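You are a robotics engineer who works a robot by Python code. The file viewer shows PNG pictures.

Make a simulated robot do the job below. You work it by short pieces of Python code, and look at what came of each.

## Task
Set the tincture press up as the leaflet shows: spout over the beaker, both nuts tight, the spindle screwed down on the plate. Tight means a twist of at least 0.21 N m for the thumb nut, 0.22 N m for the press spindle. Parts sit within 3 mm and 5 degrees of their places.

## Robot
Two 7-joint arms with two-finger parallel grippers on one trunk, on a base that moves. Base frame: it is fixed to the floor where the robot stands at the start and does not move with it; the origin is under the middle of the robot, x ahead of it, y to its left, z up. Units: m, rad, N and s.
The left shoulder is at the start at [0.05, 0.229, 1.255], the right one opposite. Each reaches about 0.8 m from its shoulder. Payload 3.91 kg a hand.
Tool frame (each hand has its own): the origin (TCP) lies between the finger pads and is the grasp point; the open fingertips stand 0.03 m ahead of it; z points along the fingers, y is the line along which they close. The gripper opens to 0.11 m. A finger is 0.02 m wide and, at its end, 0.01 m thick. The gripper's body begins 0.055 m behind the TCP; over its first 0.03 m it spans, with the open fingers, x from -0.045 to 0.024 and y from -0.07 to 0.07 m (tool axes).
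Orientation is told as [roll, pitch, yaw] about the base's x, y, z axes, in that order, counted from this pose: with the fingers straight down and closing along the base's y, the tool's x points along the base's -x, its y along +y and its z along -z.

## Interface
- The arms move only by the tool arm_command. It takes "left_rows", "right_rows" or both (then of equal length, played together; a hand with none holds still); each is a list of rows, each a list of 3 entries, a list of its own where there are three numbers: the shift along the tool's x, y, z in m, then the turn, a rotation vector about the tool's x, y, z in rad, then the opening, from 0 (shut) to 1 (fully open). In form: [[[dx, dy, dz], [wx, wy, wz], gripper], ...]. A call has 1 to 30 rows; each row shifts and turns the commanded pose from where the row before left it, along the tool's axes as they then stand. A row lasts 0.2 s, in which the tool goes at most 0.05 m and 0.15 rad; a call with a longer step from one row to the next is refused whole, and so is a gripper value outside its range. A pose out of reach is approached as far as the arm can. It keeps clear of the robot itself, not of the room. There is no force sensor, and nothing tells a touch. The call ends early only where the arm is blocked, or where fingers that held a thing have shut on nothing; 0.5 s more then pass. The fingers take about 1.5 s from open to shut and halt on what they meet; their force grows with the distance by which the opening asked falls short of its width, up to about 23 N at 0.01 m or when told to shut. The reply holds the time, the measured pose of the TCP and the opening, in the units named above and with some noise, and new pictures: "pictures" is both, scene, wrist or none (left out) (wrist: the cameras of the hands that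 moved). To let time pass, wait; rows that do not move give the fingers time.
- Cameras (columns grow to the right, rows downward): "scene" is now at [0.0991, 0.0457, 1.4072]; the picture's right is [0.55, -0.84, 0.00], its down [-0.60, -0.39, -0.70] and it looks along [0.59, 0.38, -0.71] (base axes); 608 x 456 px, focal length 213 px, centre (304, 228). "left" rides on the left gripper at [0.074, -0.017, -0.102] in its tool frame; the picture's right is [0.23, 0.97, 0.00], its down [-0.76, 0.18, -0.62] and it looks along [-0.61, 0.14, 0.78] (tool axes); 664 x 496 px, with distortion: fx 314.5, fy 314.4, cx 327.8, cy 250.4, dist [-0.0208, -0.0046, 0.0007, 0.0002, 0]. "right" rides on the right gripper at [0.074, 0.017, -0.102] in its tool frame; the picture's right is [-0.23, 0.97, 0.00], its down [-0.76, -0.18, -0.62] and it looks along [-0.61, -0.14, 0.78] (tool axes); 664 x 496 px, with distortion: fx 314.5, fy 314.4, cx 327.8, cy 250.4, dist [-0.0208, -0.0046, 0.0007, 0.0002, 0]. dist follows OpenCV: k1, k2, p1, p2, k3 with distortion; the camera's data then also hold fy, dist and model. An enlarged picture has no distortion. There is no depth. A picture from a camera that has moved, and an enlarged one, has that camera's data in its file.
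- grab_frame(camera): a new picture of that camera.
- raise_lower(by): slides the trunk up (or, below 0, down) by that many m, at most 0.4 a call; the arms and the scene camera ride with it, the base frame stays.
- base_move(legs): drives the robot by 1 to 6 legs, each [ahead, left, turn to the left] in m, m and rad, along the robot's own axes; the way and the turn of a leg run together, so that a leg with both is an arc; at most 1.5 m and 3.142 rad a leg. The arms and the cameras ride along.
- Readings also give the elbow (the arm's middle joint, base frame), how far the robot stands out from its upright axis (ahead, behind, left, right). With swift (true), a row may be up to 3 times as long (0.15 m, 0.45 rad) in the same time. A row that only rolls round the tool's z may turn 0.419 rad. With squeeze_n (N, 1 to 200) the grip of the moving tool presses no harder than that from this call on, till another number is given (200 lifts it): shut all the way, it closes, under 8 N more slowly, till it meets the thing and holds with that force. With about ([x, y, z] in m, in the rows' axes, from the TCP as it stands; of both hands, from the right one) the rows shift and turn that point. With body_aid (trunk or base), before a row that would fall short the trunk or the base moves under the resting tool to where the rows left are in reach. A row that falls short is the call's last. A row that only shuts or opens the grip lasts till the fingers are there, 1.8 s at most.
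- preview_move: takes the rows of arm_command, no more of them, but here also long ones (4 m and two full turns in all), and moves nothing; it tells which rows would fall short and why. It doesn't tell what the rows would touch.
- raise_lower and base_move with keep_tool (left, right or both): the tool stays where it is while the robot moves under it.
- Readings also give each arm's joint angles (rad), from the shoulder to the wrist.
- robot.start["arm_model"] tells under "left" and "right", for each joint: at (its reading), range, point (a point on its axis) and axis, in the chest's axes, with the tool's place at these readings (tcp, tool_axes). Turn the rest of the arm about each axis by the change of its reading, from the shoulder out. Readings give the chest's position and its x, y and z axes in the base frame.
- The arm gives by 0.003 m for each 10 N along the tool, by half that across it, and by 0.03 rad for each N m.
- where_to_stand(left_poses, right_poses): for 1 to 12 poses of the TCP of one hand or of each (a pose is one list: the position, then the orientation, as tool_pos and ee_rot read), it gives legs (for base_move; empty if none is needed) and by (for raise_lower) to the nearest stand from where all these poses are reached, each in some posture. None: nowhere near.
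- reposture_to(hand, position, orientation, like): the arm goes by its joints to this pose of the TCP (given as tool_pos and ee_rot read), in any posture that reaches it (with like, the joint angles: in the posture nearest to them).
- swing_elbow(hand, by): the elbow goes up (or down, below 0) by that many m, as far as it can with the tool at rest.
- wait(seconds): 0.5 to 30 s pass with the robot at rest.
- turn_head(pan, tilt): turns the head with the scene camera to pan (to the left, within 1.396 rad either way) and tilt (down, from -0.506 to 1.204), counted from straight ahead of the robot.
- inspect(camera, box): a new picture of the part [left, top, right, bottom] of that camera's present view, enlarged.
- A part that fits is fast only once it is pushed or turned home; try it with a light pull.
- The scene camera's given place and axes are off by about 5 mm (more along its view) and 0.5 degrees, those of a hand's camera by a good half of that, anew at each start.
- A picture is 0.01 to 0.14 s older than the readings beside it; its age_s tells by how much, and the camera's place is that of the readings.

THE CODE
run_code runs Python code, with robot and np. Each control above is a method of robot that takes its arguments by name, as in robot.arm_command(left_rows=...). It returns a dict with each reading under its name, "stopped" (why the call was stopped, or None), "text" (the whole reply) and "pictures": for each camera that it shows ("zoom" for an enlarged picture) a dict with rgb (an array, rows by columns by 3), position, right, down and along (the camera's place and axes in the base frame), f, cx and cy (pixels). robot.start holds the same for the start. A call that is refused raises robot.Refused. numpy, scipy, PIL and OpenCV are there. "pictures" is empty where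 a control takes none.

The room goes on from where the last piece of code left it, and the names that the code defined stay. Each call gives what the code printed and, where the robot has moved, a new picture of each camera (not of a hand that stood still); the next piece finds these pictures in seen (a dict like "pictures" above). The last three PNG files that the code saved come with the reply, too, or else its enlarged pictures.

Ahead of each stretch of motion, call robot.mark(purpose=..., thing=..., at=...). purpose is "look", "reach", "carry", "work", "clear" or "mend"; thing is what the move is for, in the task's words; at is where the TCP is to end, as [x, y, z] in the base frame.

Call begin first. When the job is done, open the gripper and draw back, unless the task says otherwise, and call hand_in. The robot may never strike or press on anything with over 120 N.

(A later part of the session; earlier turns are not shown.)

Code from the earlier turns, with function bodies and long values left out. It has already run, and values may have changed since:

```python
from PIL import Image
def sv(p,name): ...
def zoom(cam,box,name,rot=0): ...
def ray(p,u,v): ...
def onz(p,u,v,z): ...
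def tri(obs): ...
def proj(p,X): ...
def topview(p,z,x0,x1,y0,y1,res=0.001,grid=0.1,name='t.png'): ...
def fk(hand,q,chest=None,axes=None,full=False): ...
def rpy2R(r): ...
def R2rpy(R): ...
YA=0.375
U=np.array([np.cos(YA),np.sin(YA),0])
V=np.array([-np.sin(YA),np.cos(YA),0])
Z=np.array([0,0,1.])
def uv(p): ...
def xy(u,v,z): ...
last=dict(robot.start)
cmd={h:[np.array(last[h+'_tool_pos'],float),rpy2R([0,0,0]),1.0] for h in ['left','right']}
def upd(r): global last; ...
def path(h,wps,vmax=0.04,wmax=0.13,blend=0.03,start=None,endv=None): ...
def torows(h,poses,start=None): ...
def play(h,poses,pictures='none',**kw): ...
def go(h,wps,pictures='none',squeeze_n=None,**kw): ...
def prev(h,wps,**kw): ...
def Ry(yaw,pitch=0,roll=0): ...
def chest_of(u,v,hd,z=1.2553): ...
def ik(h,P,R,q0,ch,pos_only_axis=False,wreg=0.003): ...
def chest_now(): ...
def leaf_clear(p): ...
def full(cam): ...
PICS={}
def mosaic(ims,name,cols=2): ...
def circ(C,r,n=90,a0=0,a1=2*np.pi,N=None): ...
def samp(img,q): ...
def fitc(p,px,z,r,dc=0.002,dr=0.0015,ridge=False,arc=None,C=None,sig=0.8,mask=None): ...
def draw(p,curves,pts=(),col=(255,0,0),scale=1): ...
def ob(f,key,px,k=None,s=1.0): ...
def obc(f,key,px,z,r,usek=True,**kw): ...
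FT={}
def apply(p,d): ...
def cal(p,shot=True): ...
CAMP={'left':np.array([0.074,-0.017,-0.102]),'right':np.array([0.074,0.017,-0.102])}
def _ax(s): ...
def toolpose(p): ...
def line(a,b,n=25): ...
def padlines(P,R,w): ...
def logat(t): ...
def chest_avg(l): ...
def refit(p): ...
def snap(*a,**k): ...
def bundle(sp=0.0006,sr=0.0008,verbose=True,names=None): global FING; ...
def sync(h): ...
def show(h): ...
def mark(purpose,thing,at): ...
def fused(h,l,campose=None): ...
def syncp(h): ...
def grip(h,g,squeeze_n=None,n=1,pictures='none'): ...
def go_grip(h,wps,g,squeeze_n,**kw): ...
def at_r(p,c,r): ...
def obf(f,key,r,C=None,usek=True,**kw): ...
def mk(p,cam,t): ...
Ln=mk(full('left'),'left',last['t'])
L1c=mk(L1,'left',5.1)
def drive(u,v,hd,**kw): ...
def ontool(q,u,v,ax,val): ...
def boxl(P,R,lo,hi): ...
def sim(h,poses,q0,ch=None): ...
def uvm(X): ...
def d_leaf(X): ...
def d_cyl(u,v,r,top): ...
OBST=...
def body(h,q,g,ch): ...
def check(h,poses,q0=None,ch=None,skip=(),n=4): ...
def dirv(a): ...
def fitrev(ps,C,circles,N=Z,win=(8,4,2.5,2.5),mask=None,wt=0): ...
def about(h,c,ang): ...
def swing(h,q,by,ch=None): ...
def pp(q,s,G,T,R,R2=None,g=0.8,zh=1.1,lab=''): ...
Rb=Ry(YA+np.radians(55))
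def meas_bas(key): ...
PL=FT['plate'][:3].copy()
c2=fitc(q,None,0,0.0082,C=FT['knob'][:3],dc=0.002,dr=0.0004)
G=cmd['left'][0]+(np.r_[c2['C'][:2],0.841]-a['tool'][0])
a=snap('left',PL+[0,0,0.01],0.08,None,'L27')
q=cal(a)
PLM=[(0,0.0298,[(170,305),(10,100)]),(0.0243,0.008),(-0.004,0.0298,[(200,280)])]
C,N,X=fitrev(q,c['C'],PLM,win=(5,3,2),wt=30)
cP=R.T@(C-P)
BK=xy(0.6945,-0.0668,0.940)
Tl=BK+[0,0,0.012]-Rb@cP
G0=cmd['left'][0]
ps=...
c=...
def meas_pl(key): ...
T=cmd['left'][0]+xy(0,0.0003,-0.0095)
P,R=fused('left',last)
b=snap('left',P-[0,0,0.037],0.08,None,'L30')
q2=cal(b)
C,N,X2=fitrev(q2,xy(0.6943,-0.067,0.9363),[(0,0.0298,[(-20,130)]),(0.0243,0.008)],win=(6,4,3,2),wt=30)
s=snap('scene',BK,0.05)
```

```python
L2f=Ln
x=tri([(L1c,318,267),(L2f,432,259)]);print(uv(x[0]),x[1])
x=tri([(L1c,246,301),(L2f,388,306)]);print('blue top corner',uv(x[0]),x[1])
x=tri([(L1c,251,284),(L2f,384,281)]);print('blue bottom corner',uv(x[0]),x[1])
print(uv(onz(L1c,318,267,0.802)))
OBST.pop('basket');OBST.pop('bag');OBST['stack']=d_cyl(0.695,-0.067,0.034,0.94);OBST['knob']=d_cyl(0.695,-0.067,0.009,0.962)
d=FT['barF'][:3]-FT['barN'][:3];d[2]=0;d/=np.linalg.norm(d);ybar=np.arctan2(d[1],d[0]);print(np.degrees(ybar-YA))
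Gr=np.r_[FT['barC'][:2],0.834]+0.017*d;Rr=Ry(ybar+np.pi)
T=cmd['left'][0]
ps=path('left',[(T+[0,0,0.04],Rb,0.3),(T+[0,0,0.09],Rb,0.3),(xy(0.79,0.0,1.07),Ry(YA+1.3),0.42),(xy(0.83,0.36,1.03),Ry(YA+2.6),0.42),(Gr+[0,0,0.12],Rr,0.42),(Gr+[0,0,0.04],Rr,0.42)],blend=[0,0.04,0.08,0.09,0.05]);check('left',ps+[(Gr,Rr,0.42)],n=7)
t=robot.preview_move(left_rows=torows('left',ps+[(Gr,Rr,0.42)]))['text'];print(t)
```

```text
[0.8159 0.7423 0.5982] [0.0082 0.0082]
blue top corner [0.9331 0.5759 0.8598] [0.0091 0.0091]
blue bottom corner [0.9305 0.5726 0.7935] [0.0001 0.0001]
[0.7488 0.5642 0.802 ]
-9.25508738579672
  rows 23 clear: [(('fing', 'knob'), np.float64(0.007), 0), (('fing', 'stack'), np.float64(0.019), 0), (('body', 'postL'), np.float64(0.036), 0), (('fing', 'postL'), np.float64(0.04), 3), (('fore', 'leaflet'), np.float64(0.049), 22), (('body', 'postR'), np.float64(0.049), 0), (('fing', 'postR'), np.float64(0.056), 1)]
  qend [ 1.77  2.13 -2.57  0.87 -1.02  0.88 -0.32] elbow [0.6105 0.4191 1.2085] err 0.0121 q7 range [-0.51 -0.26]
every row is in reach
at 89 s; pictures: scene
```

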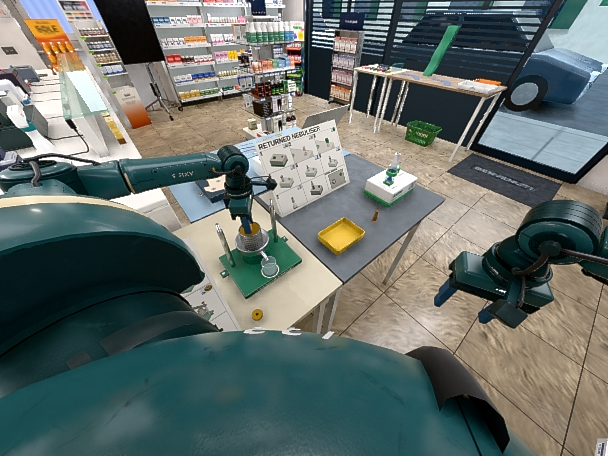

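```python
mark('reach','crossbar',Gr)
r=play('left',ps)
check('left',[(Gr,Rr,0.42)])
a=snap('left',Gr-[0,0,0.02],0.2,None,'L31');q=cal(a)
for k,rr in [('barC',0.0069),('barF',0.0049),('barN',0.0049)]:
    snap('left',FT[k][:3],0.03,None,'L31'+k);obf(k,'L31'+k,rr,usek=False,dc=0.002)
print(uv(a['tool'][0]))
mosaic([draw(cal(PICS[k]),[circ(FT[f][:3],rr) for f,rr in [('barC',0.0069),('barF',0.0049),('barN',0.0049)]]) for k in ['L31','L31barC','L31barF','L31barN']],'a.png')
```

```text
left t 93.7 uvz [0.8415 0.4722 0.8741] err mm(uvz) [-0.4 -0.8  0.1] rpy [ 0.0001 -0.0011 -2.9297] rerr [-0.0003  0.001  -0.0015] w 0.0456 
   q [ 1.484  2.11  -2.464  0.993 -0.86   0.845 -0.325] elbow [0.614  0.4195 1.2534] trunk [-0.476, 0.027] stopped None
  rows 1 clear: [(('fore', 'leaflet'), np.float64(0.048), 0), (('upper', 'leaflet'), np.float64(0.084), 0), (('body', 'spindle'), np.float64(0.087), 0), (('body', 'block'), np.float64(0.09), 0)]
  qend [ 1.78  2.14 -2.57  0.86 -1.03  0.88 -0.32] elbow [0.6098 0.4196 1.2076] err 0.0099 q7 range [-0.32 -0.32]
barC L31barC [300.6 258.7] uv [0.8252 0.4759 0.8158] r 0.0069 rms 0.38 n 115
barF L31barF [306.1 152.6] uv [0.9091 0.4621 0.8157] r 0.0049 rms 0.43 n 117
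barN L31barN [302.8 272. ] uv [0.7412 0.4896 0.8156] r 0.0048 rms 0.49 n 117
[0.8414 0.4724 0.8742]
at 94 s; pictures: scene, left, a.png
```

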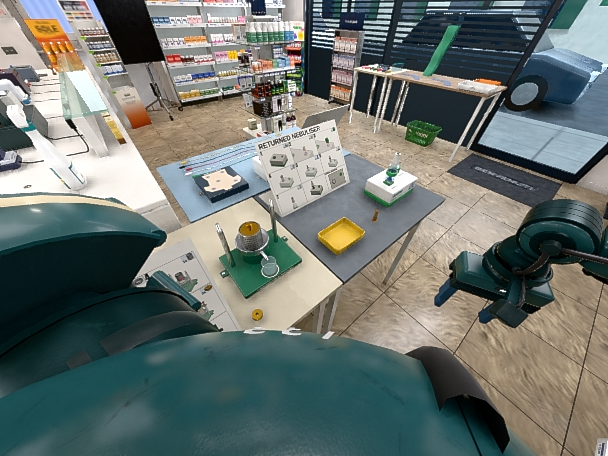

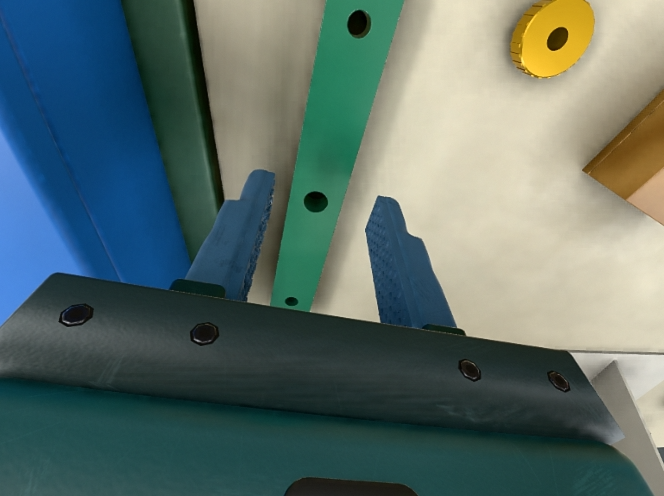

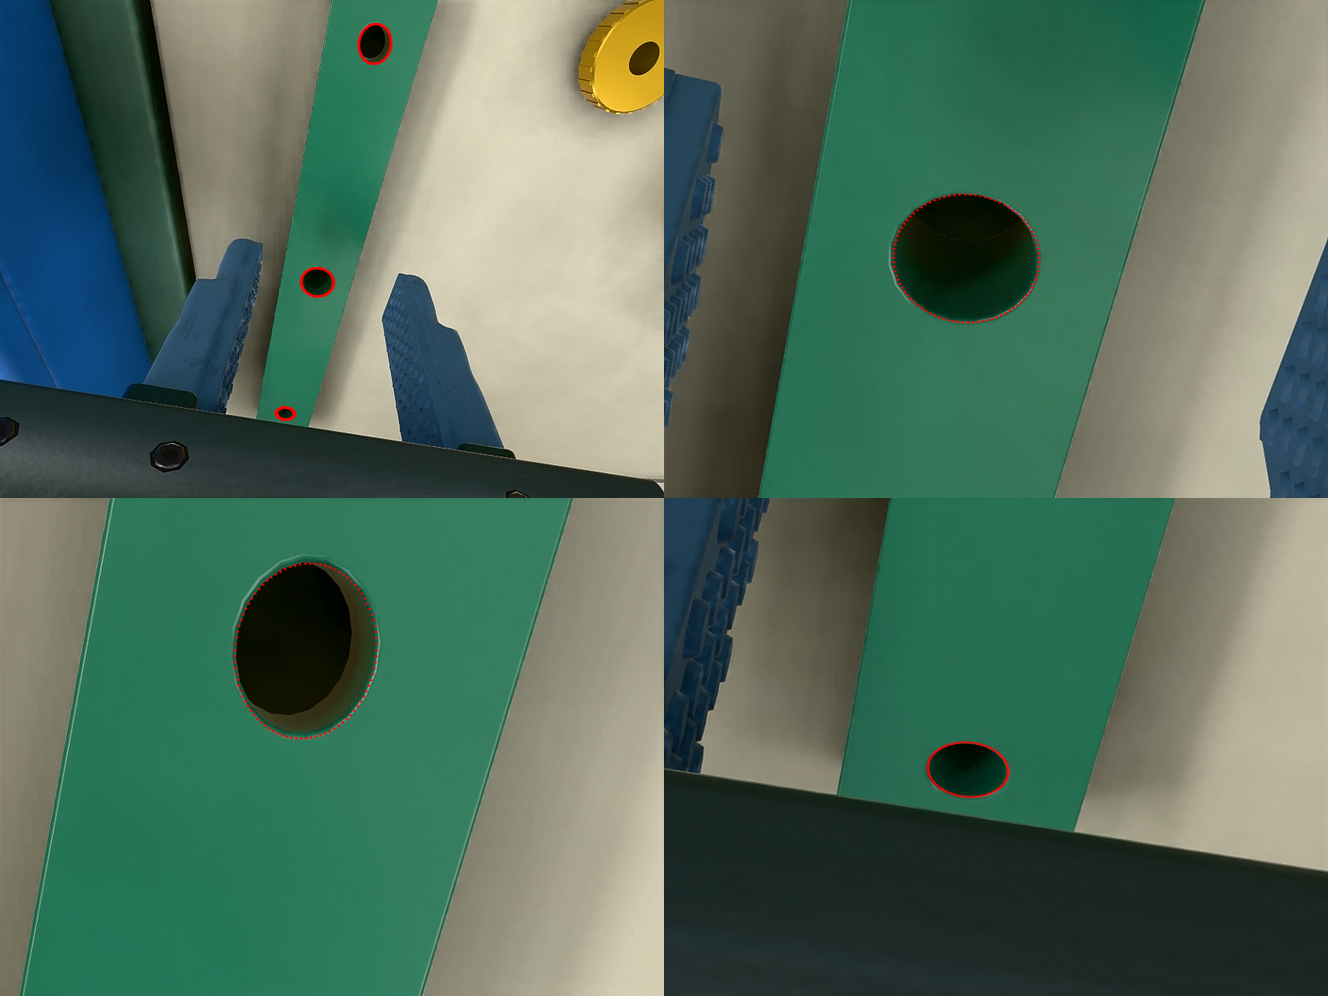

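```python
snap('left',FT['nut2'][:3],0.04,None,'L31nut');obf('nut2','L31nut',0.0043,usek=False,dc=0.002)
G=cmd['left'][0]+(Gr-a['tool'][0])
mark('reach','crossbar',G)
ps=path('left',[(G,Rr,0.4)],vmax=0.015)
r=play('left',ps+[ps[-1],(G,Rr,0),(G,Rr,0)])
def meas_bar(key,guess):
    P,R=fused('left',last);out=[];ims=[]
    for g,rr in zip(guess,(0.0049,0.0069)):
        a=snap('left',P+R@g,0.03,None,key+str(len(out)));q=cal(a);P,R=a['tool']
        c=fitc(q,None,0,rr,C=P+R@g,dc=0.0015,dr=0.0003,sig=1.5);out.append(R.T@(c['C']-P));print(uv(c['C']),'tool',out[-1],'r %.4f rms %.2f'%(c['r'],c['rms']))
        ims.append(q)
    return out,ims
P,R=fused('left',last)
hb,ims=meas_bar('L32',[R.T@(FT['barF'][:3]-P),R.T@(FT['barC'][:3]-P)])
P,R=ims[0]['tool']
mosaic([draw(q,[circ(P+R@hb[0],0.0049),circ(P+R@hb[1],0.0069)]) for q in ims],'a.png')
```

```text
nut2 L31nut [329.9 216.9] uv [0.9112 0.3777 0.815 ] r 0.0044 rms 0.11 n 120
left t 96.4 uvz [0.8425 0.474  0.8328] err mm(uvz) [ 0.   0.5 -1. ] rpy [-0.0021 -0.0019 -2.9288] rerr [ 0.0017  0.0023 -0.0007] w 0.0297 
   q [ 1.812  2.154 -2.566  0.853 -1.091  0.906 -0.304] elbow [0.6059 0.4221 1.2033] trunk [-0.476, 0.027] stopped None
[0.909  0.4633 0.8158] tool [ 0.0677 -0.0003  0.0169] r 0.0049 rms 0.40
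[0.8252 0.4768 0.8159] tool [-0.0172 -0.0001  0.0171] r 0.0068 rms 0.44
at 96 s; pictures: scene, left, a.png
```

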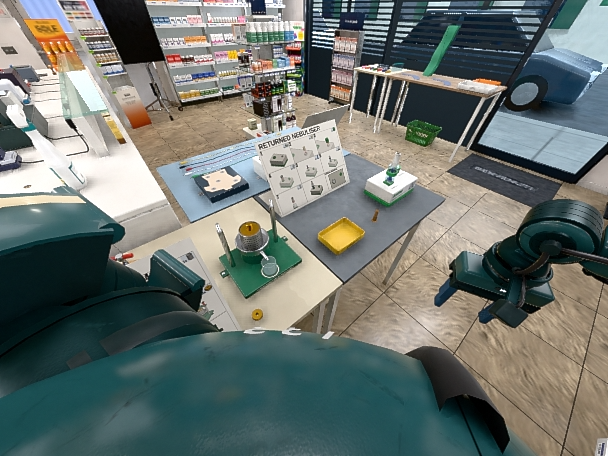

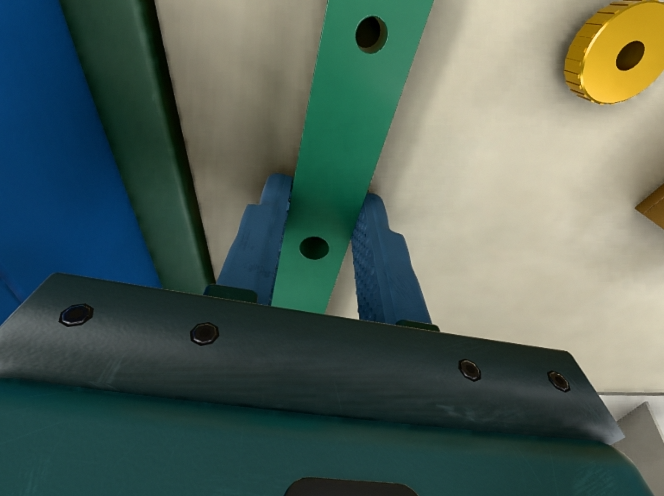

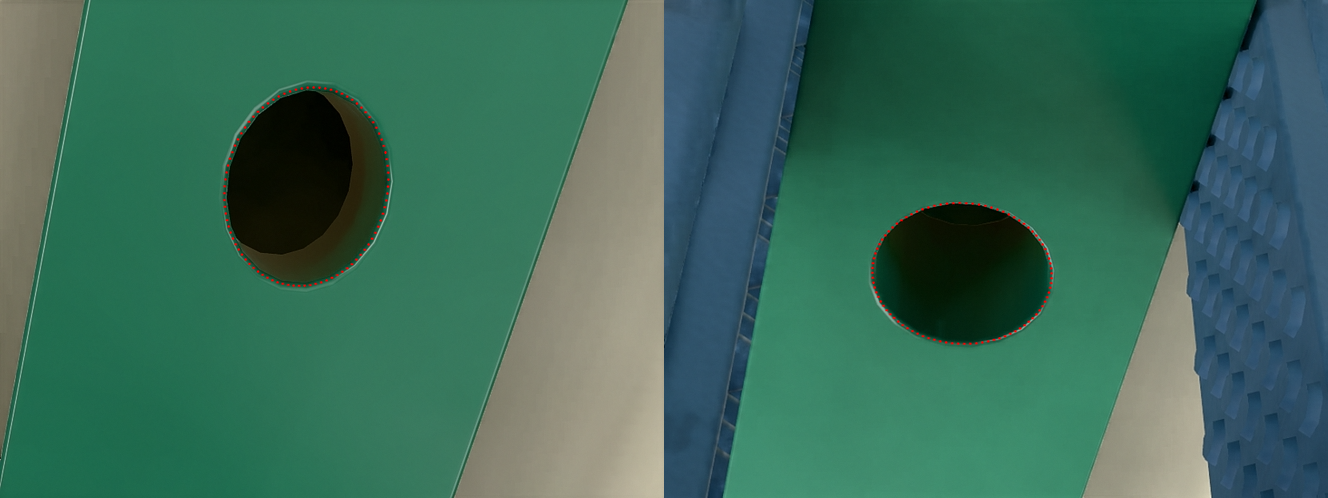

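```python
bundle(names=['studL','studR','nut2','nut1','boss','postL','postR'])
SL=FT['studL'][:3].copy();SR=FT['studR'][:3].copy();dd=SL-SR;ypress=np.arctan2(dd[1],dd[0]);print(np.degrees(ypress-YA))
Rs=Ry(ypress);Ts=(SL+SR)/2+[0,0,0.014+0.006]-Rs@hb[1]
G0=cmd['left'][0]
ps=path('left',[(G0+[0,0,0.2],None,0),(xy(0.82,0.25,1.09),Ry(YA+2.2),0),(xy(0.77,0.0,1.11),Rs,0),(Ts+[0,0,0.055],Rs,0),(Ts,Rs,0)],blend=[0.1,0.1,0.06,0.035],vmax=0.035);check('left',ps)
print('bar clear',{k:round(float(min(OBST[k](uvm(p[0]+line([0.085,0,0.024],[-0.118,0,0.024])@p[1].T)).min() for p in ps[:-3])),3) for k in OBST})
t=robot.preview_move(left_rows=torows('left',ps))['text'];print(t)
if t.startswith('every'):
    mark('carry','crossbar',Ts-[0,0,0.034])
    r=play('left',ps)
    hb2,ims=meas_bar('L33',hb);P,R=ims[0]['tool']
    b=snap('left',FT['bk2'][:3]-[0,0,0.02],0.09,None,'L33ring');obf('ring','L33ring',0.0281,usek=False,dc=0.002)
    s=snap('scene',(SL+SR)/2,0.1,None,'S33')
    mosaic([draw(q,[circ(P+R@hb[0],0.0049),circ(P+R@hb[1],0.0069),circ(SR,0.003)]) for q in ims]+[s],'a.png')
```

```text
cost 65.97775096261722 dof 207 finger [0.0097 0.0009 0.0298]
scene [ 2.9  0.5 -9.  -3.8  6.1 -8.1] +- [1.4 1.2 1.2 1.6 2.  1.3]
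left [ 1.3 -0.7  4.9  2.   4.5 -2.1] +- [0.2 0.4 0.8 0.8 0.8 0.8]
right [-2.9 -2.3 -0.3  1.2  1.5 -4.3] +- [0.2 0.5 0.8 1.3 1.3 1. ]
boss      [ 0.6951 -0.0679  0.8661] r 0.0170 [0.3 0.3 0.9]
nut1      [0.505  0.0371 0.815 ] r -0.0000 [0.3 0.3 0.9]
nut2      [0.9111 0.3777 0.8148] r 0.0000 [0.4 0.5 0.9]
postL     [0.6941 0.0171 0.9848] r 0.0080 [0.2 0.4 0.9]
postR     [ 0.6962 -0.1529  0.985 ] r 0.0080 [0.3 0.4 1.3]
studL     [0.6942 0.0172 1.0127] r 0.0000 [0.2 0.4 0.9]
studR     [ 0.6963 -0.1528  1.0126] r -0.0000 [0.3 0.3 1. ]
90.72245733629414
  rows 26 clear: [(('fing', 'postR'), np.float64(0.051), 25), (('fore', 'leaflet'), np.float64(0.052), 0), (('fing', 'knob'), np.float64(0.057), 25), (('fing', 'stack'), np.float64(0.079), 25)]
  qend [ 0.73  1.29 -0.63  1.82 -1.75  1.73  0.11] elbow [0.7052 0.2121 1.1943] err 0.0000 q7 range [-0.29  0.12]
bar clear {'leaflet': 0.086, 'postL': 0.065, 'postR': 0.065, 'spindle': 0.133, 'block': 0.141, 'stack': 0.138, 'knob': 0.116}
every row is in reach
left t 102.2 uvz [ 0.6949 -0.085   1.0488] err mm(uvz) [-0.4 -0.  -0.9] rpy [0.0007 0.0032 1.9564] rerr [-0.0032 -0.0006 -0.002 ] w 0.0297 
   q [ 0.84   1.328 -0.778  1.824 -1.709  1.681  0.119] elbow [0.7073 0.2126 1.2087] trunk [-0.476, 0.027] stopped None
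[ 0.6959 -0.1524  1.0323] tool [ 0.0676 -0.0002  0.0169] r 0.0048 rms 0.46
[ 0.6949 -0.0676  1.0319] tool [-0.0172 -0.0001  0.0171] r 0.0068 rms 0.92
ring L33ring [303.9 221.7] uv [ 0.6031 -0.069   0.8183] r 0.0280 rms 0.16 n 70
at 102 s; pictures: scene, left, a.png
```

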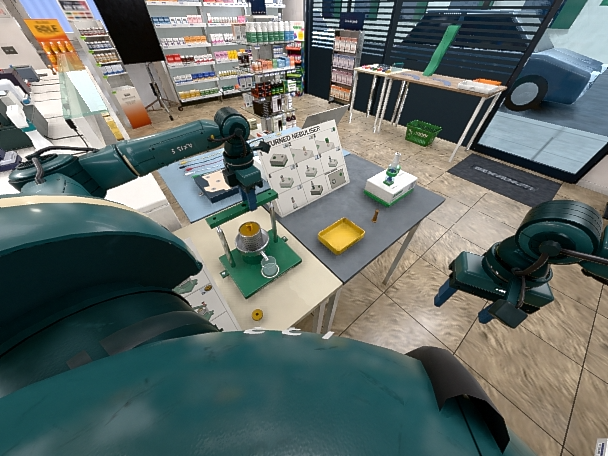

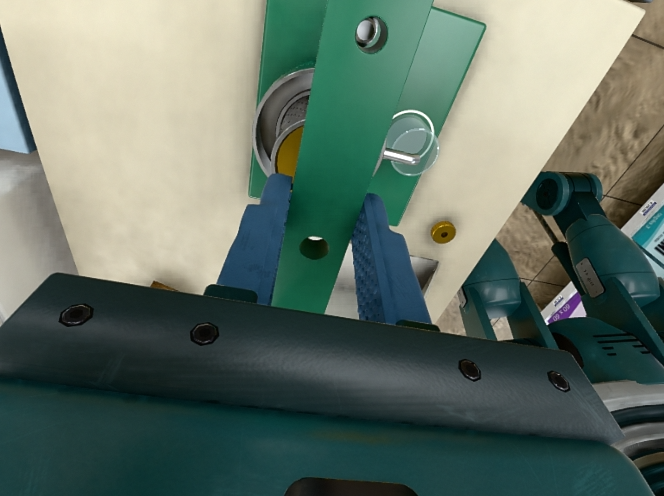

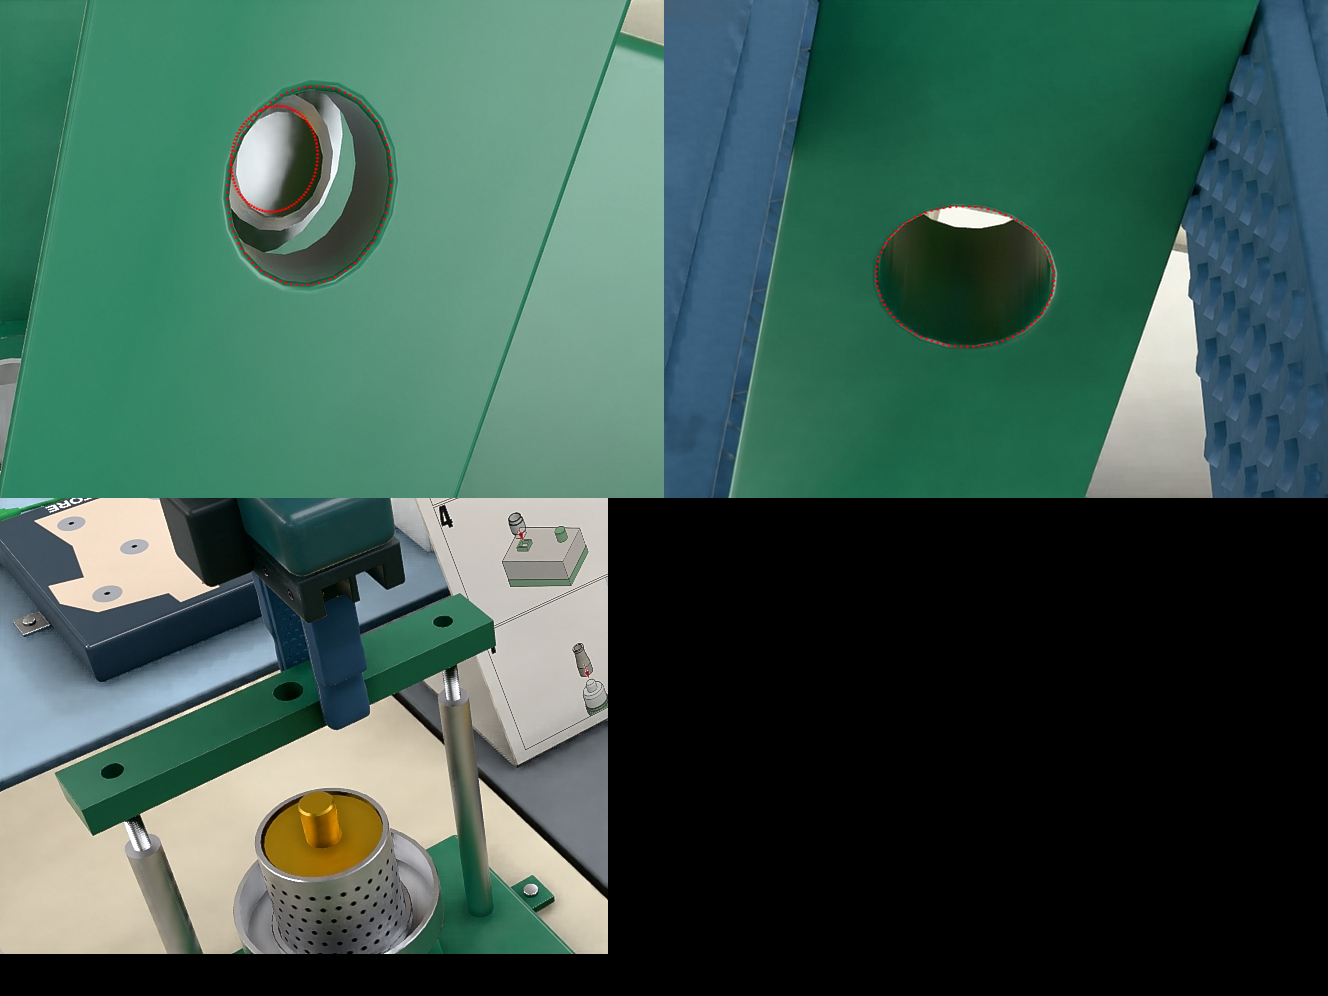

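```python
T=cmd['left'][0]+xy(0.0002,-0.0001,0)
mark('carry','crossbar',T-[0,0,0.033])
r=go('left',[(T-[0,0,0.0105],None,0)],vmax=0.006)
hb2,ims=meas_bar('L34',hb);P,R=ims[0]['tool']
ok=P[2]<1.0398 and all(np.linalg.norm((a-b)[:2])<0.0005 for a,b in zip(hb,hb2))
if ok:
    r=go('left',[(T-[0,0,0.0332],None,0)],vmax=0.008)
    hb2,ims2=meas_bar('L35',hb);ims=ims+ims2
s=snap('scene',(SL+SR)/2,0.1,None,'S35')
mosaic([ims[0],ims[-2],s],'a.png')
```

```text
left t 103.3 uvz [ 0.6951 -0.0848  1.0387] err mm(uvz) [-0.5  0.2 -0.5] rpy [0.0007 0.003  1.9571] rerr [-0.003  -0.0004 -0.0013] w 0.0297 
   q [ 0.819  1.328 -0.787  1.82  -1.719  1.653  0.117] elbow [0.7071 0.2157 1.2094] trunk [-0.476, 0.027] stopped None
[ 0.6964 -0.1523  1.0223] tool [ 0.0675 -0.0003  0.0169] r 0.0049 rms 0.57
[ 0.6953 -0.0676  1.0219] tool [-0.0172 -0.0001  0.0171] r 0.0068 rms 0.79
left t 104.7 uvz [ 0.6953 -0.0846  1.0171] err mm(uvz) [-0.3  0.5  0.7] rpy [-0.0008 -0.0012  1.956 ] rerr [ 0.0015 -0.0003 -0.0024] w 0.0297 
   q [ 0.78   1.321 -0.808  1.81  -1.745  1.602  0.113] elbow [0.7049 0.2149 1.2038] trunk [-0.476, 0.027] stopped None
[ 0.6951 -0.153   1.0003] tool [0.0683 0.001  0.0169] r 0.0046 rms 0.62
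[ 0.6954 -0.0674  1.0003] tool [-0.0172 -0.0001  0.0171] r 0.0069 rms 0.75
at 105 s; pictures: scene, left, a.png
```

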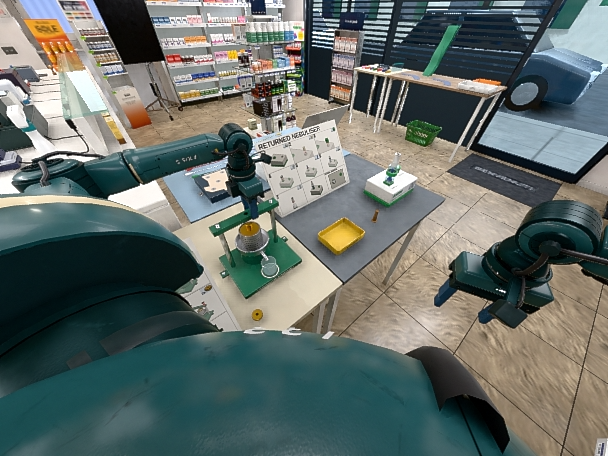

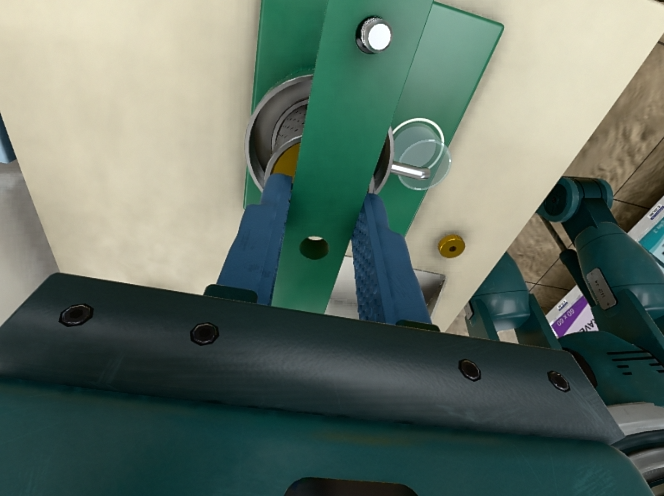

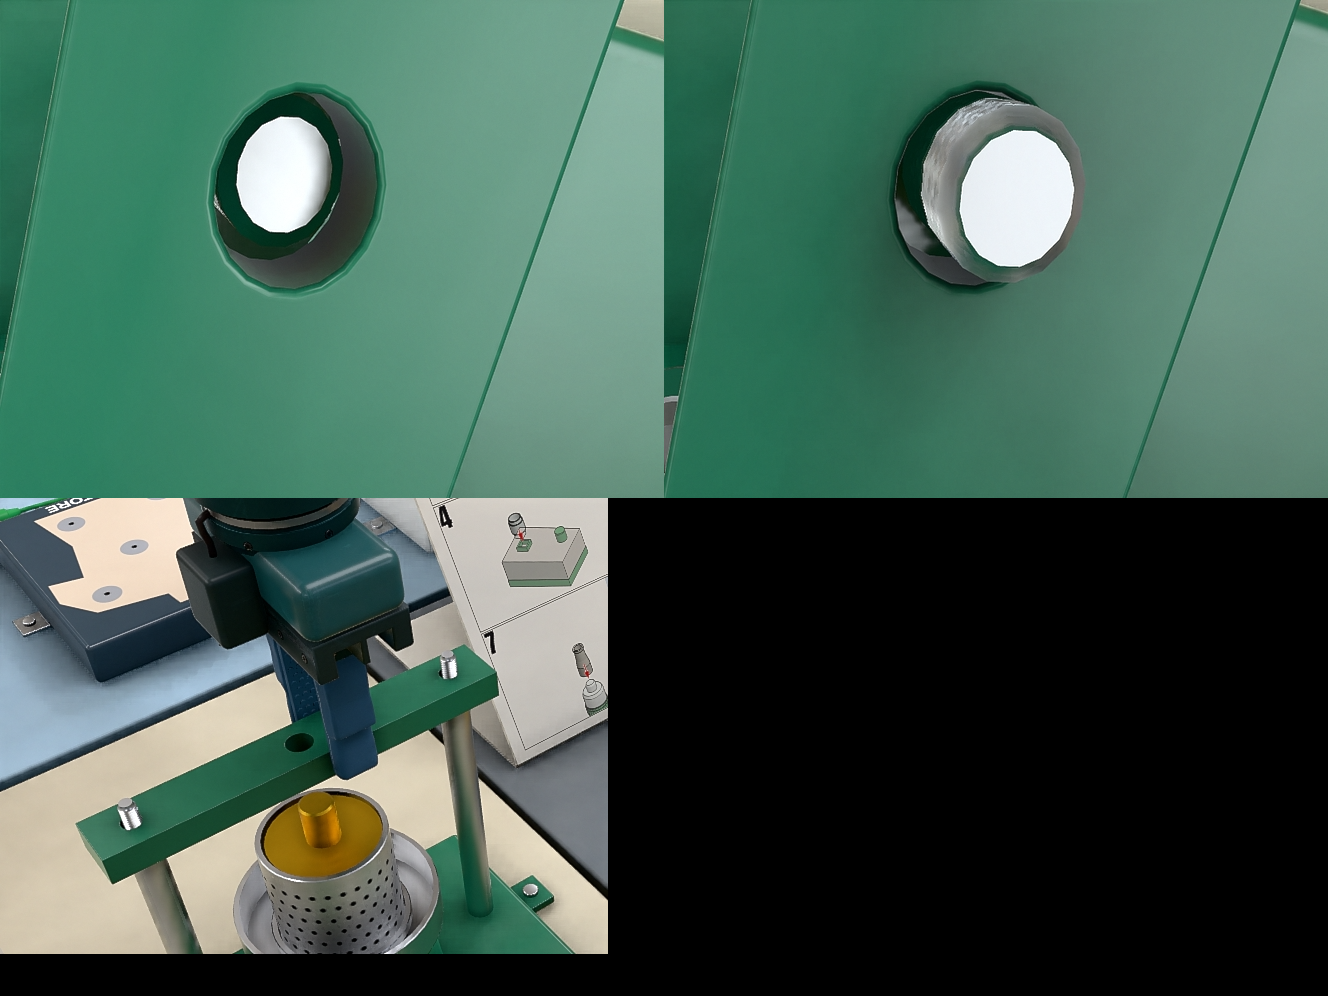

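```python
def d_box(lo,hi): return lambda X:np.linalg.norm(np.maximum(np.maximum(np.array(lo)-X,X-np.array(hi)),0),axis=1)
OBST['bar']=d_box([0.679,-0.17,0.985],[0.712,0.034,1.0]);OBST['beaker']=d_cyl(0.6045,-0.069,0.023,0.875)
N1=FT['nut1'][:3].copy();Gn=np.r_[N1[:2],0.8335]
T=cmd['left'][0];st=(T,Rs,0.42)
ps=[st]+path('left',[(T+[0,0,0.06],Rs,0.42),(np.r_[xy(0.52,0.0,0)[:2],1.06],Rs,0.42),(Gn+[0,0,0.12],Rs,0.42),(Gn+[0,0,0.04],Rs,0.42)],start=st,blend=[0.03,0.08,0.04])
Q=sim('left',ps+[(Gn,Rs,0.42)],last['left_joint angles']);check('left',ps+[(Gn,Rs,0.42)],n=7)
print(robot.preview_move(left_rows=torows('left',ps+[(Gn,Rs,0.42)]))['text'])
for by in (0.05,0.1,0.15,0.2,0.25):
    q=swing('left',Q[-1],by);print(by);check('left',[(Gn,Rs,0.42)],q,n=4)
# leaflet edge next to the nut
Lq=mk(full('left'),'left',last['t']);e=snap('left',xy(0.49,0.07,0.81),0.1,'a.png','L35e')
Image.fromarray(draw(cal(e),[line(xy(0.474,0.089,0.803),xy(0.632,0.089,1.065),80),line(xy(0.474,0.089,0.803),xy(0.67,0.089,0.803),80)])).save('a.png')
```

```text
rows 15 clear: [(('fore', 'leaflet'), np.float64(-0.015), 14), (('body', 'leaflet'), np.float64(0.006), 12), (('fing', 'bar'), np.float64(0.006), 0), (('wrist', 'leaflet'), np.float64(0.028), 14), (('fing', 'knob'), np.float64(0.032), 0), (('upper', 'leaflet'), np.float64(0.037), 14), (('fing', 'leaflet'), np.float64(0.041), 12)]
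  qend [ 0.32  1.24 -1.19  2.25 -2.4   1.2   0.79] elbow [0.6884 0.2409 1.1469] err 0.0000 q7 range [0.11 0.81]
left hand would fall short: row 9, 10 (row 9: joint 4 at its end (1 is at the shoulder); short by 0.02 m and 0.0 rad; another posture of the arm reaches the last pose; with body_aid the robot looks for a place from which the rows are in reach)
0.05
  rows 1 clear: [(('fore', 'leaflet'), np.float64(-0.0), 0), (('body', 'leaflet'), np.float64(0.006), 0), (('wrist', 'leaflet'), np.float64(0.028), 0), (('fing', 'leaflet'), np.float64(0.041), 0)]
  qend [ 1.16  1.22 -2.13  2.25 -2.38  1.    1.03] elbow [0.7059 0.1783 1.1971] err 0.0000 q7 range [1.03 1.03]
0.1
  rows 1 clear: [(('body', 'leaflet'), np.float64(0.006), 0), (('fore', 'leaflet'), np.float64(0.014), 0), (('wrist', 'leaflet'), np.float64(0.028), 0), (('fing', 'leaflet'), np.float64(0.041), 0)]
  qend [ 1.52  1.07 -2.57  2.25 -2.41  0.86  1.22] elbow [0.7033 0.1259 1.2314] err 0.0000 q7 range [1.22 1.22]
0.15
  rows 1 clear: [(('body', 'leaflet'), np.float64(0.006), 0), (('fore', 'leaflet'), np.float64(0.014), 0), (('wrist', 'leaflet'), np.float64(0.028), 0), (('fing', 'leaflet'), np.float64(0.041), 0)]
  qend [ 1.52  1.07 -2.57  2.25 -2.41  0.86  1.22] elbow [0.7033 0.1259 1.2314] err 0.0000 q7 range [1.22 1.22]
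0.2
  rows 1 clear: [(('body', 'leaflet'), np.float64(0.006), 0), (('fore', 'leaflet'), np.float64(0.014), 0), (('wrist', 'leaflet'), np.float64(0.028), 0), (('fing', 'leaflet'), np.float64(0.041), 0)]
  qend [ 1.52  1.07 -2.57  2.25 -2.41  0.86  1.22] elbow [0.7033 0.1259 1.2314] err 0.0000 q7 range [1.22 1.22]
0.25
  rows 1 clear: [(('body', 'leaflet'), np.float64(0.006), 0), (('fore', 'leaflet'), np.float64(0.014), 0), (('wrist', 'leaflet'), np.float64(0.028), 0), (('fing', 'leaflet'), np.float64(0.041), 0)]
  qend [ 1.52  1.07 -2.57  2.25 -2.41  0.86  1.22] elbow [0.7033 0.1259 1.2314] err 0.0000 q7 range [1.22 1.22]
at 105 s; pictures: scene, a.png
```

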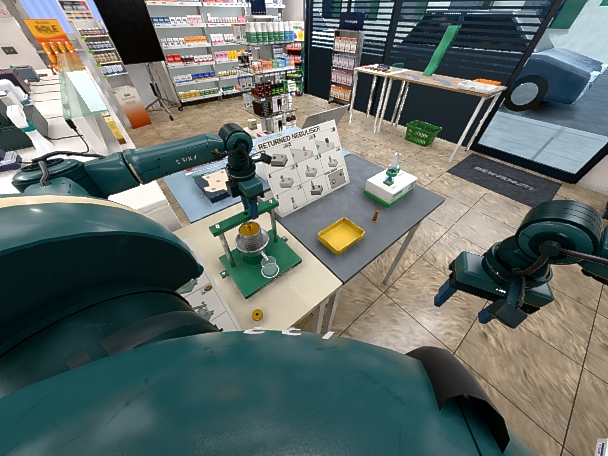

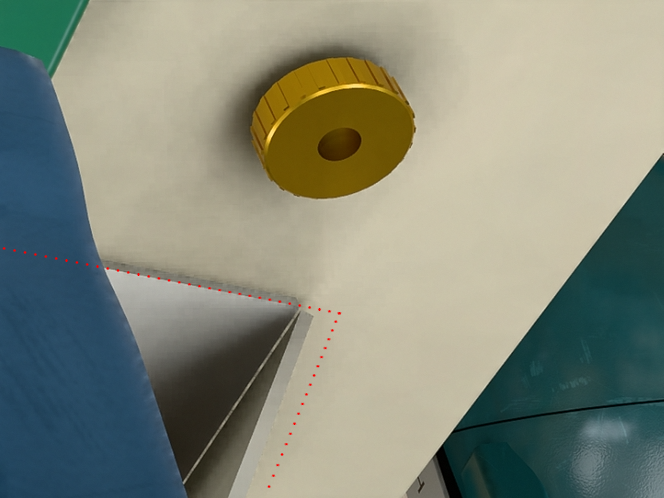

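```python
def d_leaf(X):
    a=np.array([0.482,0.803]);b=np.array([0.630,1.066]);x=X[:,[0,2]]
    t=np.clip((x-a)@(b-a)/((b-a)@(b-a)),0,1);d=np.linalg.norm(x-a-t[:,None]*(b-a),axis=1)
    return np.hypot(d,np.maximum(np.maximum(0.088-X[:,1],X[:,1]-0.503),0))
OBST['leaflet']=d_leaf
P,Tm,pts,axs=fk('left',last['left_joint angles'],*chest_avg(last),full=True)
s=snap('scene',(pts[3]+2*pts[5])/3-[0,0,0.03],0.33,None,'S35arm');q=cal(s)
cs=[]
for rr in (0.04,0.052):
    L=line(pts[3],pts[5],40);n=np.cross(pts[5]-pts[3],pts[5]-q['position']);n/=np.linalg.norm(n);cs+=[L+rr*n,L-rr*n]
L=line(pts[5],P+[0,0,0.12],20);n=np.cross(Z,pts[5]-q['position']);n/=np.linalg.norm(n);cs+=[L+0.045*n,L-0.045*n]
q3=cal(PICS['S35'])
mosaic([draw(q,cs),draw(q3,boxl(P,Tm,[-0.045,-0.025,-0.11],[-0.024,0.025,-0.075]))],'a.png')
ps=path('left',[(xy(0.53,-0.06,1.075),Rs,0.42),(xy(0.505,0.0,0.93),Rs,0.42),(Gn+[0,0,0.035]-0.002*V,Rs,0.42)],start=(T+[0,0,0.06],Rs,0.42),blend=[0.07,0.04])
for by in (0.04,0.07,0.1):
    q=swing('left',sim('left',[(T+[0,0,0.06],Rs,0)],last['left_joint angles'])[-1],by);print(by,q);check('left',ps+[(Gn,Rs,0.42)],q,n=5)
```

```text
0.04 [ 1.4768  1.388  -1.4317  1.8206 -1.5759  1.6201  0.1315]
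  rows 13 clear: [(('fore', 'leaflet'), np.float64(-0.006), 12), (('body', 'leaflet'), np.float64(0.005), 12), (('wrist', 'leaflet'), np.float64(0.029), 12), (('fing', 'leaflet'), np.float64(0.04), 12), (('fing', 'bar'), np.float64(0.045), 1)]
  qend [ 0.92  1.25 -1.85  2.25 -2.38  1.06  0.95] elbow [0.7029 0.1991 1.1817] err 0.0000 q7 range [0.18 0.95]
0.07 [ 2.0111  1.3707 -2.0392  1.8206 -1.4975  1.5151  0.1279]
  rows 13 clear: [(('fore', 'leaflet'), np.float64(0.004), 12), (('body', 'leaflet'), np.float64(0.005), 12), (('wrist', 'leaflet'), np.float64(0.029), 12), (('fing', 'leaflet'), np.float64(0.04), 12), (('fing', 'bar'), np.float64(0.045), 1)]
  qend [ 1.38  1.15 -2.38  2.25 -2.39  0.93  1.12] elbow [0.7064 0.1523 1.2149] err 0.0000 q7 range [0.18 1.12]
0.1 [ 2.366   1.3028 -2.4705  1.8205 -1.4147  1.4068  0.1153]
  rows 13 clear: [(('body', 'leaflet'), np.float64(0.005), 12), (('fore', 'leaflet'), np.float64(0.01), 12), (('wrist', 'leaflet'), np.float64(0.029), 12), (('fing', 'leaflet'), np.float64(0.04), 12), (('fing', 'bar'), np.float64(0.045), 1)]
  qend [ 1.51  1.08 -2.55  2.25 -2.4   0.86  1.21] elbow [0.7038 0.1288 1.2296] err 0.0000 q7 range [0.17 1.21]
at 105 s; pictures: a.png
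```

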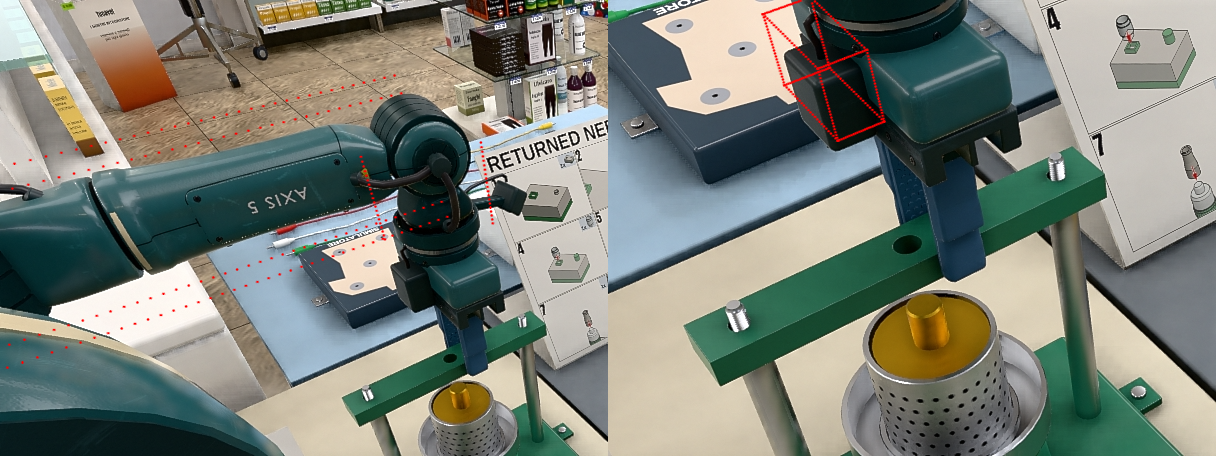

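```python
def body(h,q,g,ch):
    P,T,pts,axs=fk(h,q,*ch,full=True);w=g*0.055
    G=lambda xs,ys,zs:P+np.array([[x,y,z] for x in xs for y in ys for z in zs])@T.T
    return {'upper':(line(pts[1],pts[3],12),0.06),'fore':(np.vstack([line(pts[3],pts[4],5),line(pts[4],pts[5],15)]),0.038),'wrist':(G([0],[0],np.linspace(-0.19,-0.12,4)),0.045),
      'body':(np.vstack([G(np.linspace(-0.024,0.024,5),np.linspace(-0.068,0.068,11),[-0.055,-0.085,-0.11]),G([-0.045],[-0.027,0,0.027],[-0.072,-0.11])]),0),
      'cam':(G([0.083],[CAMP[h][1]*1.12],[-0.115]),0.028),'fing':(G([-0.004,0.004],[-w-0.007,w+0.007],np.linspace(-0.05,0.024,6)),0.007)}
ps=[st]+path('left',[(T+[0,0,0.065],Rs,0.42),(xy(0.53,-0.06,1.075),Rs,0.42),(xy(0.505,0.005,0.94),Rs,0.42)],start=st,blend=[0.03,0.07])
qq=check('left',ps,n=7);t=robot.preview_move(left_rows=torows('left',ps))['text'];print(t)
check('left',[ps[-1]],qq,n=4)
```

```text
rows 12 clear: [(('fing', 'bar'), np.float64(0.006), 0), (('fing', 'knob'), np.float64(0.032), 0), (('fing', 'stack'), np.float64(0.045), 0), (('fore', 'leaflet'), np.float64(0.046), 11), (('fing', 'postR'), np.float64(0.055), 0), (('body', 'leaflet'), np.float64(0.06), 11), (('upper', 'leaflet'), np.float64(0.064), 11)]
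  qend [ 0.51  1.3  -1.01  2.43 -2.09  1.45  0.78] elbow [0.6992 0.2301 1.1753] err 0.0000 q7 range [0.11 0.78]
every row is in reach
  rows 1 clear: [(('fore', 'leaflet'), np.float64(0.046), 0), (('body', 'leaflet'), np.float64(0.06), 0), (('upper', 'leaflet'), np.float64(0.064), 0), (('fing', 'leaflet'), np.float64(0.072), 0)]
  qend [ 0.51  1.3  -1.01  2.43 -2.09  1.45  0.78] elbow [0.6992 0.2301 1.1753] err 0.0000 q7 range [0.78 0.78]
at 105 s; pictures: scene
```

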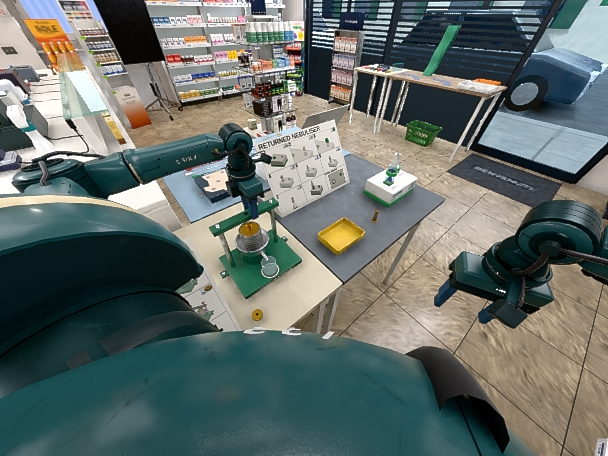

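```python
mark('reach','first thumb nut',Gn)
r=play('left',ps)
pd=path('left',[(Gn+[0,0,0.04]-0.002*V,Rs,0.42),(Gn,Rs,0.42)],blend=0.03,vmax=0.02)
for by in (0.06,0.08,0.1):
    q=swing('left',last['left_joint angles'],by);print(by,q);check('left',pd,q,n=3)
a=snap('left',N1,0.04,None,'L36');c=obf('nut1','L36',0.0043,usek=False,dc=0.002);print(uv(N1),uv(a['tool'][0]))
s=snap('scene',(SL+SR)/2,0.1,None,'S36')
e=snap('left',xy(0.52,0.088,0.86),0.2,None,'L36e')
mosaic([draw(cal(a),[circ(N1,0.0043),circ(N1,0.015)]),s,draw(cal(e),[line(xy(0.482,0.088,0.803),xy(0.630,0.088,1.066),80)])],'a.png')
```

```text
left t 108.7 uvz [0.5061 0.0052 0.9385] err mm(uvz) [ 1.1  0.2 -1.5] rpy [-0.0026 -0.0017  1.957 ] rerr [ 0.0026 -0.0018 -0.0014] w 0.0456 
   q [ 0.49   1.299 -0.991  2.426 -2.096  1.456  0.777] elbow [0.7006 0.2317 1.1735] trunk [-0.476, 0.027] stopped None
0.06 [ 1.4264  1.3191 -1.9985  2.426  -2.0416  1.2435  0.895 ]
  rows 8 clear: [(('fore', 'leaflet'), np.float64(0.004), 7), (('body', 'leaflet'), np.float64(0.009), 7), (('wrist', 'leaflet'), np.float64(0.029), 7)]
  qend [ 1.17  1.21 -2.14  2.25 -2.38  1.    1.03] elbow [0.706  0.177  1.1979] err 0.0000 q7 range [0.9  1.03]
0.08 [ 1.6744  1.2765 -2.2704  2.426  -2.0286  1.1708  0.9339]
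  rows 8 clear: [(('body', 'leaflet'), np.float64(0.009), 7), (('fore', 'leaflet'), np.float64(0.009), 7), (('wrist', 'leaflet'), np.float64(0.029), 7)]
  qend [ 1.37  1.15 -2.38  2.25 -2.39  0.93  1.12] elbow [0.7064 0.1529 1.2145] err 0.0000 q7 range [0.94 1.12]
0.1 [ 1.8587  1.2153 -2.4805  2.426  -2.0175  1.0925  0.9759]
  rows 8 clear: [(('body', 'leaflet'), np.float64(0.009), 7), (('fore', 'leaflet'), np.float64(0.016), 7), (('wrist', 'leaflet'), np.float64(0.029), 7)]
  qend [ 1.49  1.09 -2.53  2.25 -2.4   0.87  1.2 ] elbow [0.7043 0.1316 1.2279] err 0.0000 q7 range [0.99 1.2 ]
nut1 L36 [315.2 249. ] uv [0.5055 0.0367 0.815 ] r 0.0043 rms 0.12 n 120
[0.505  0.0371 0.815 ] [0.5061 0.0052 0.9387]
at 109 s; pictures: scene, left, a.png
```

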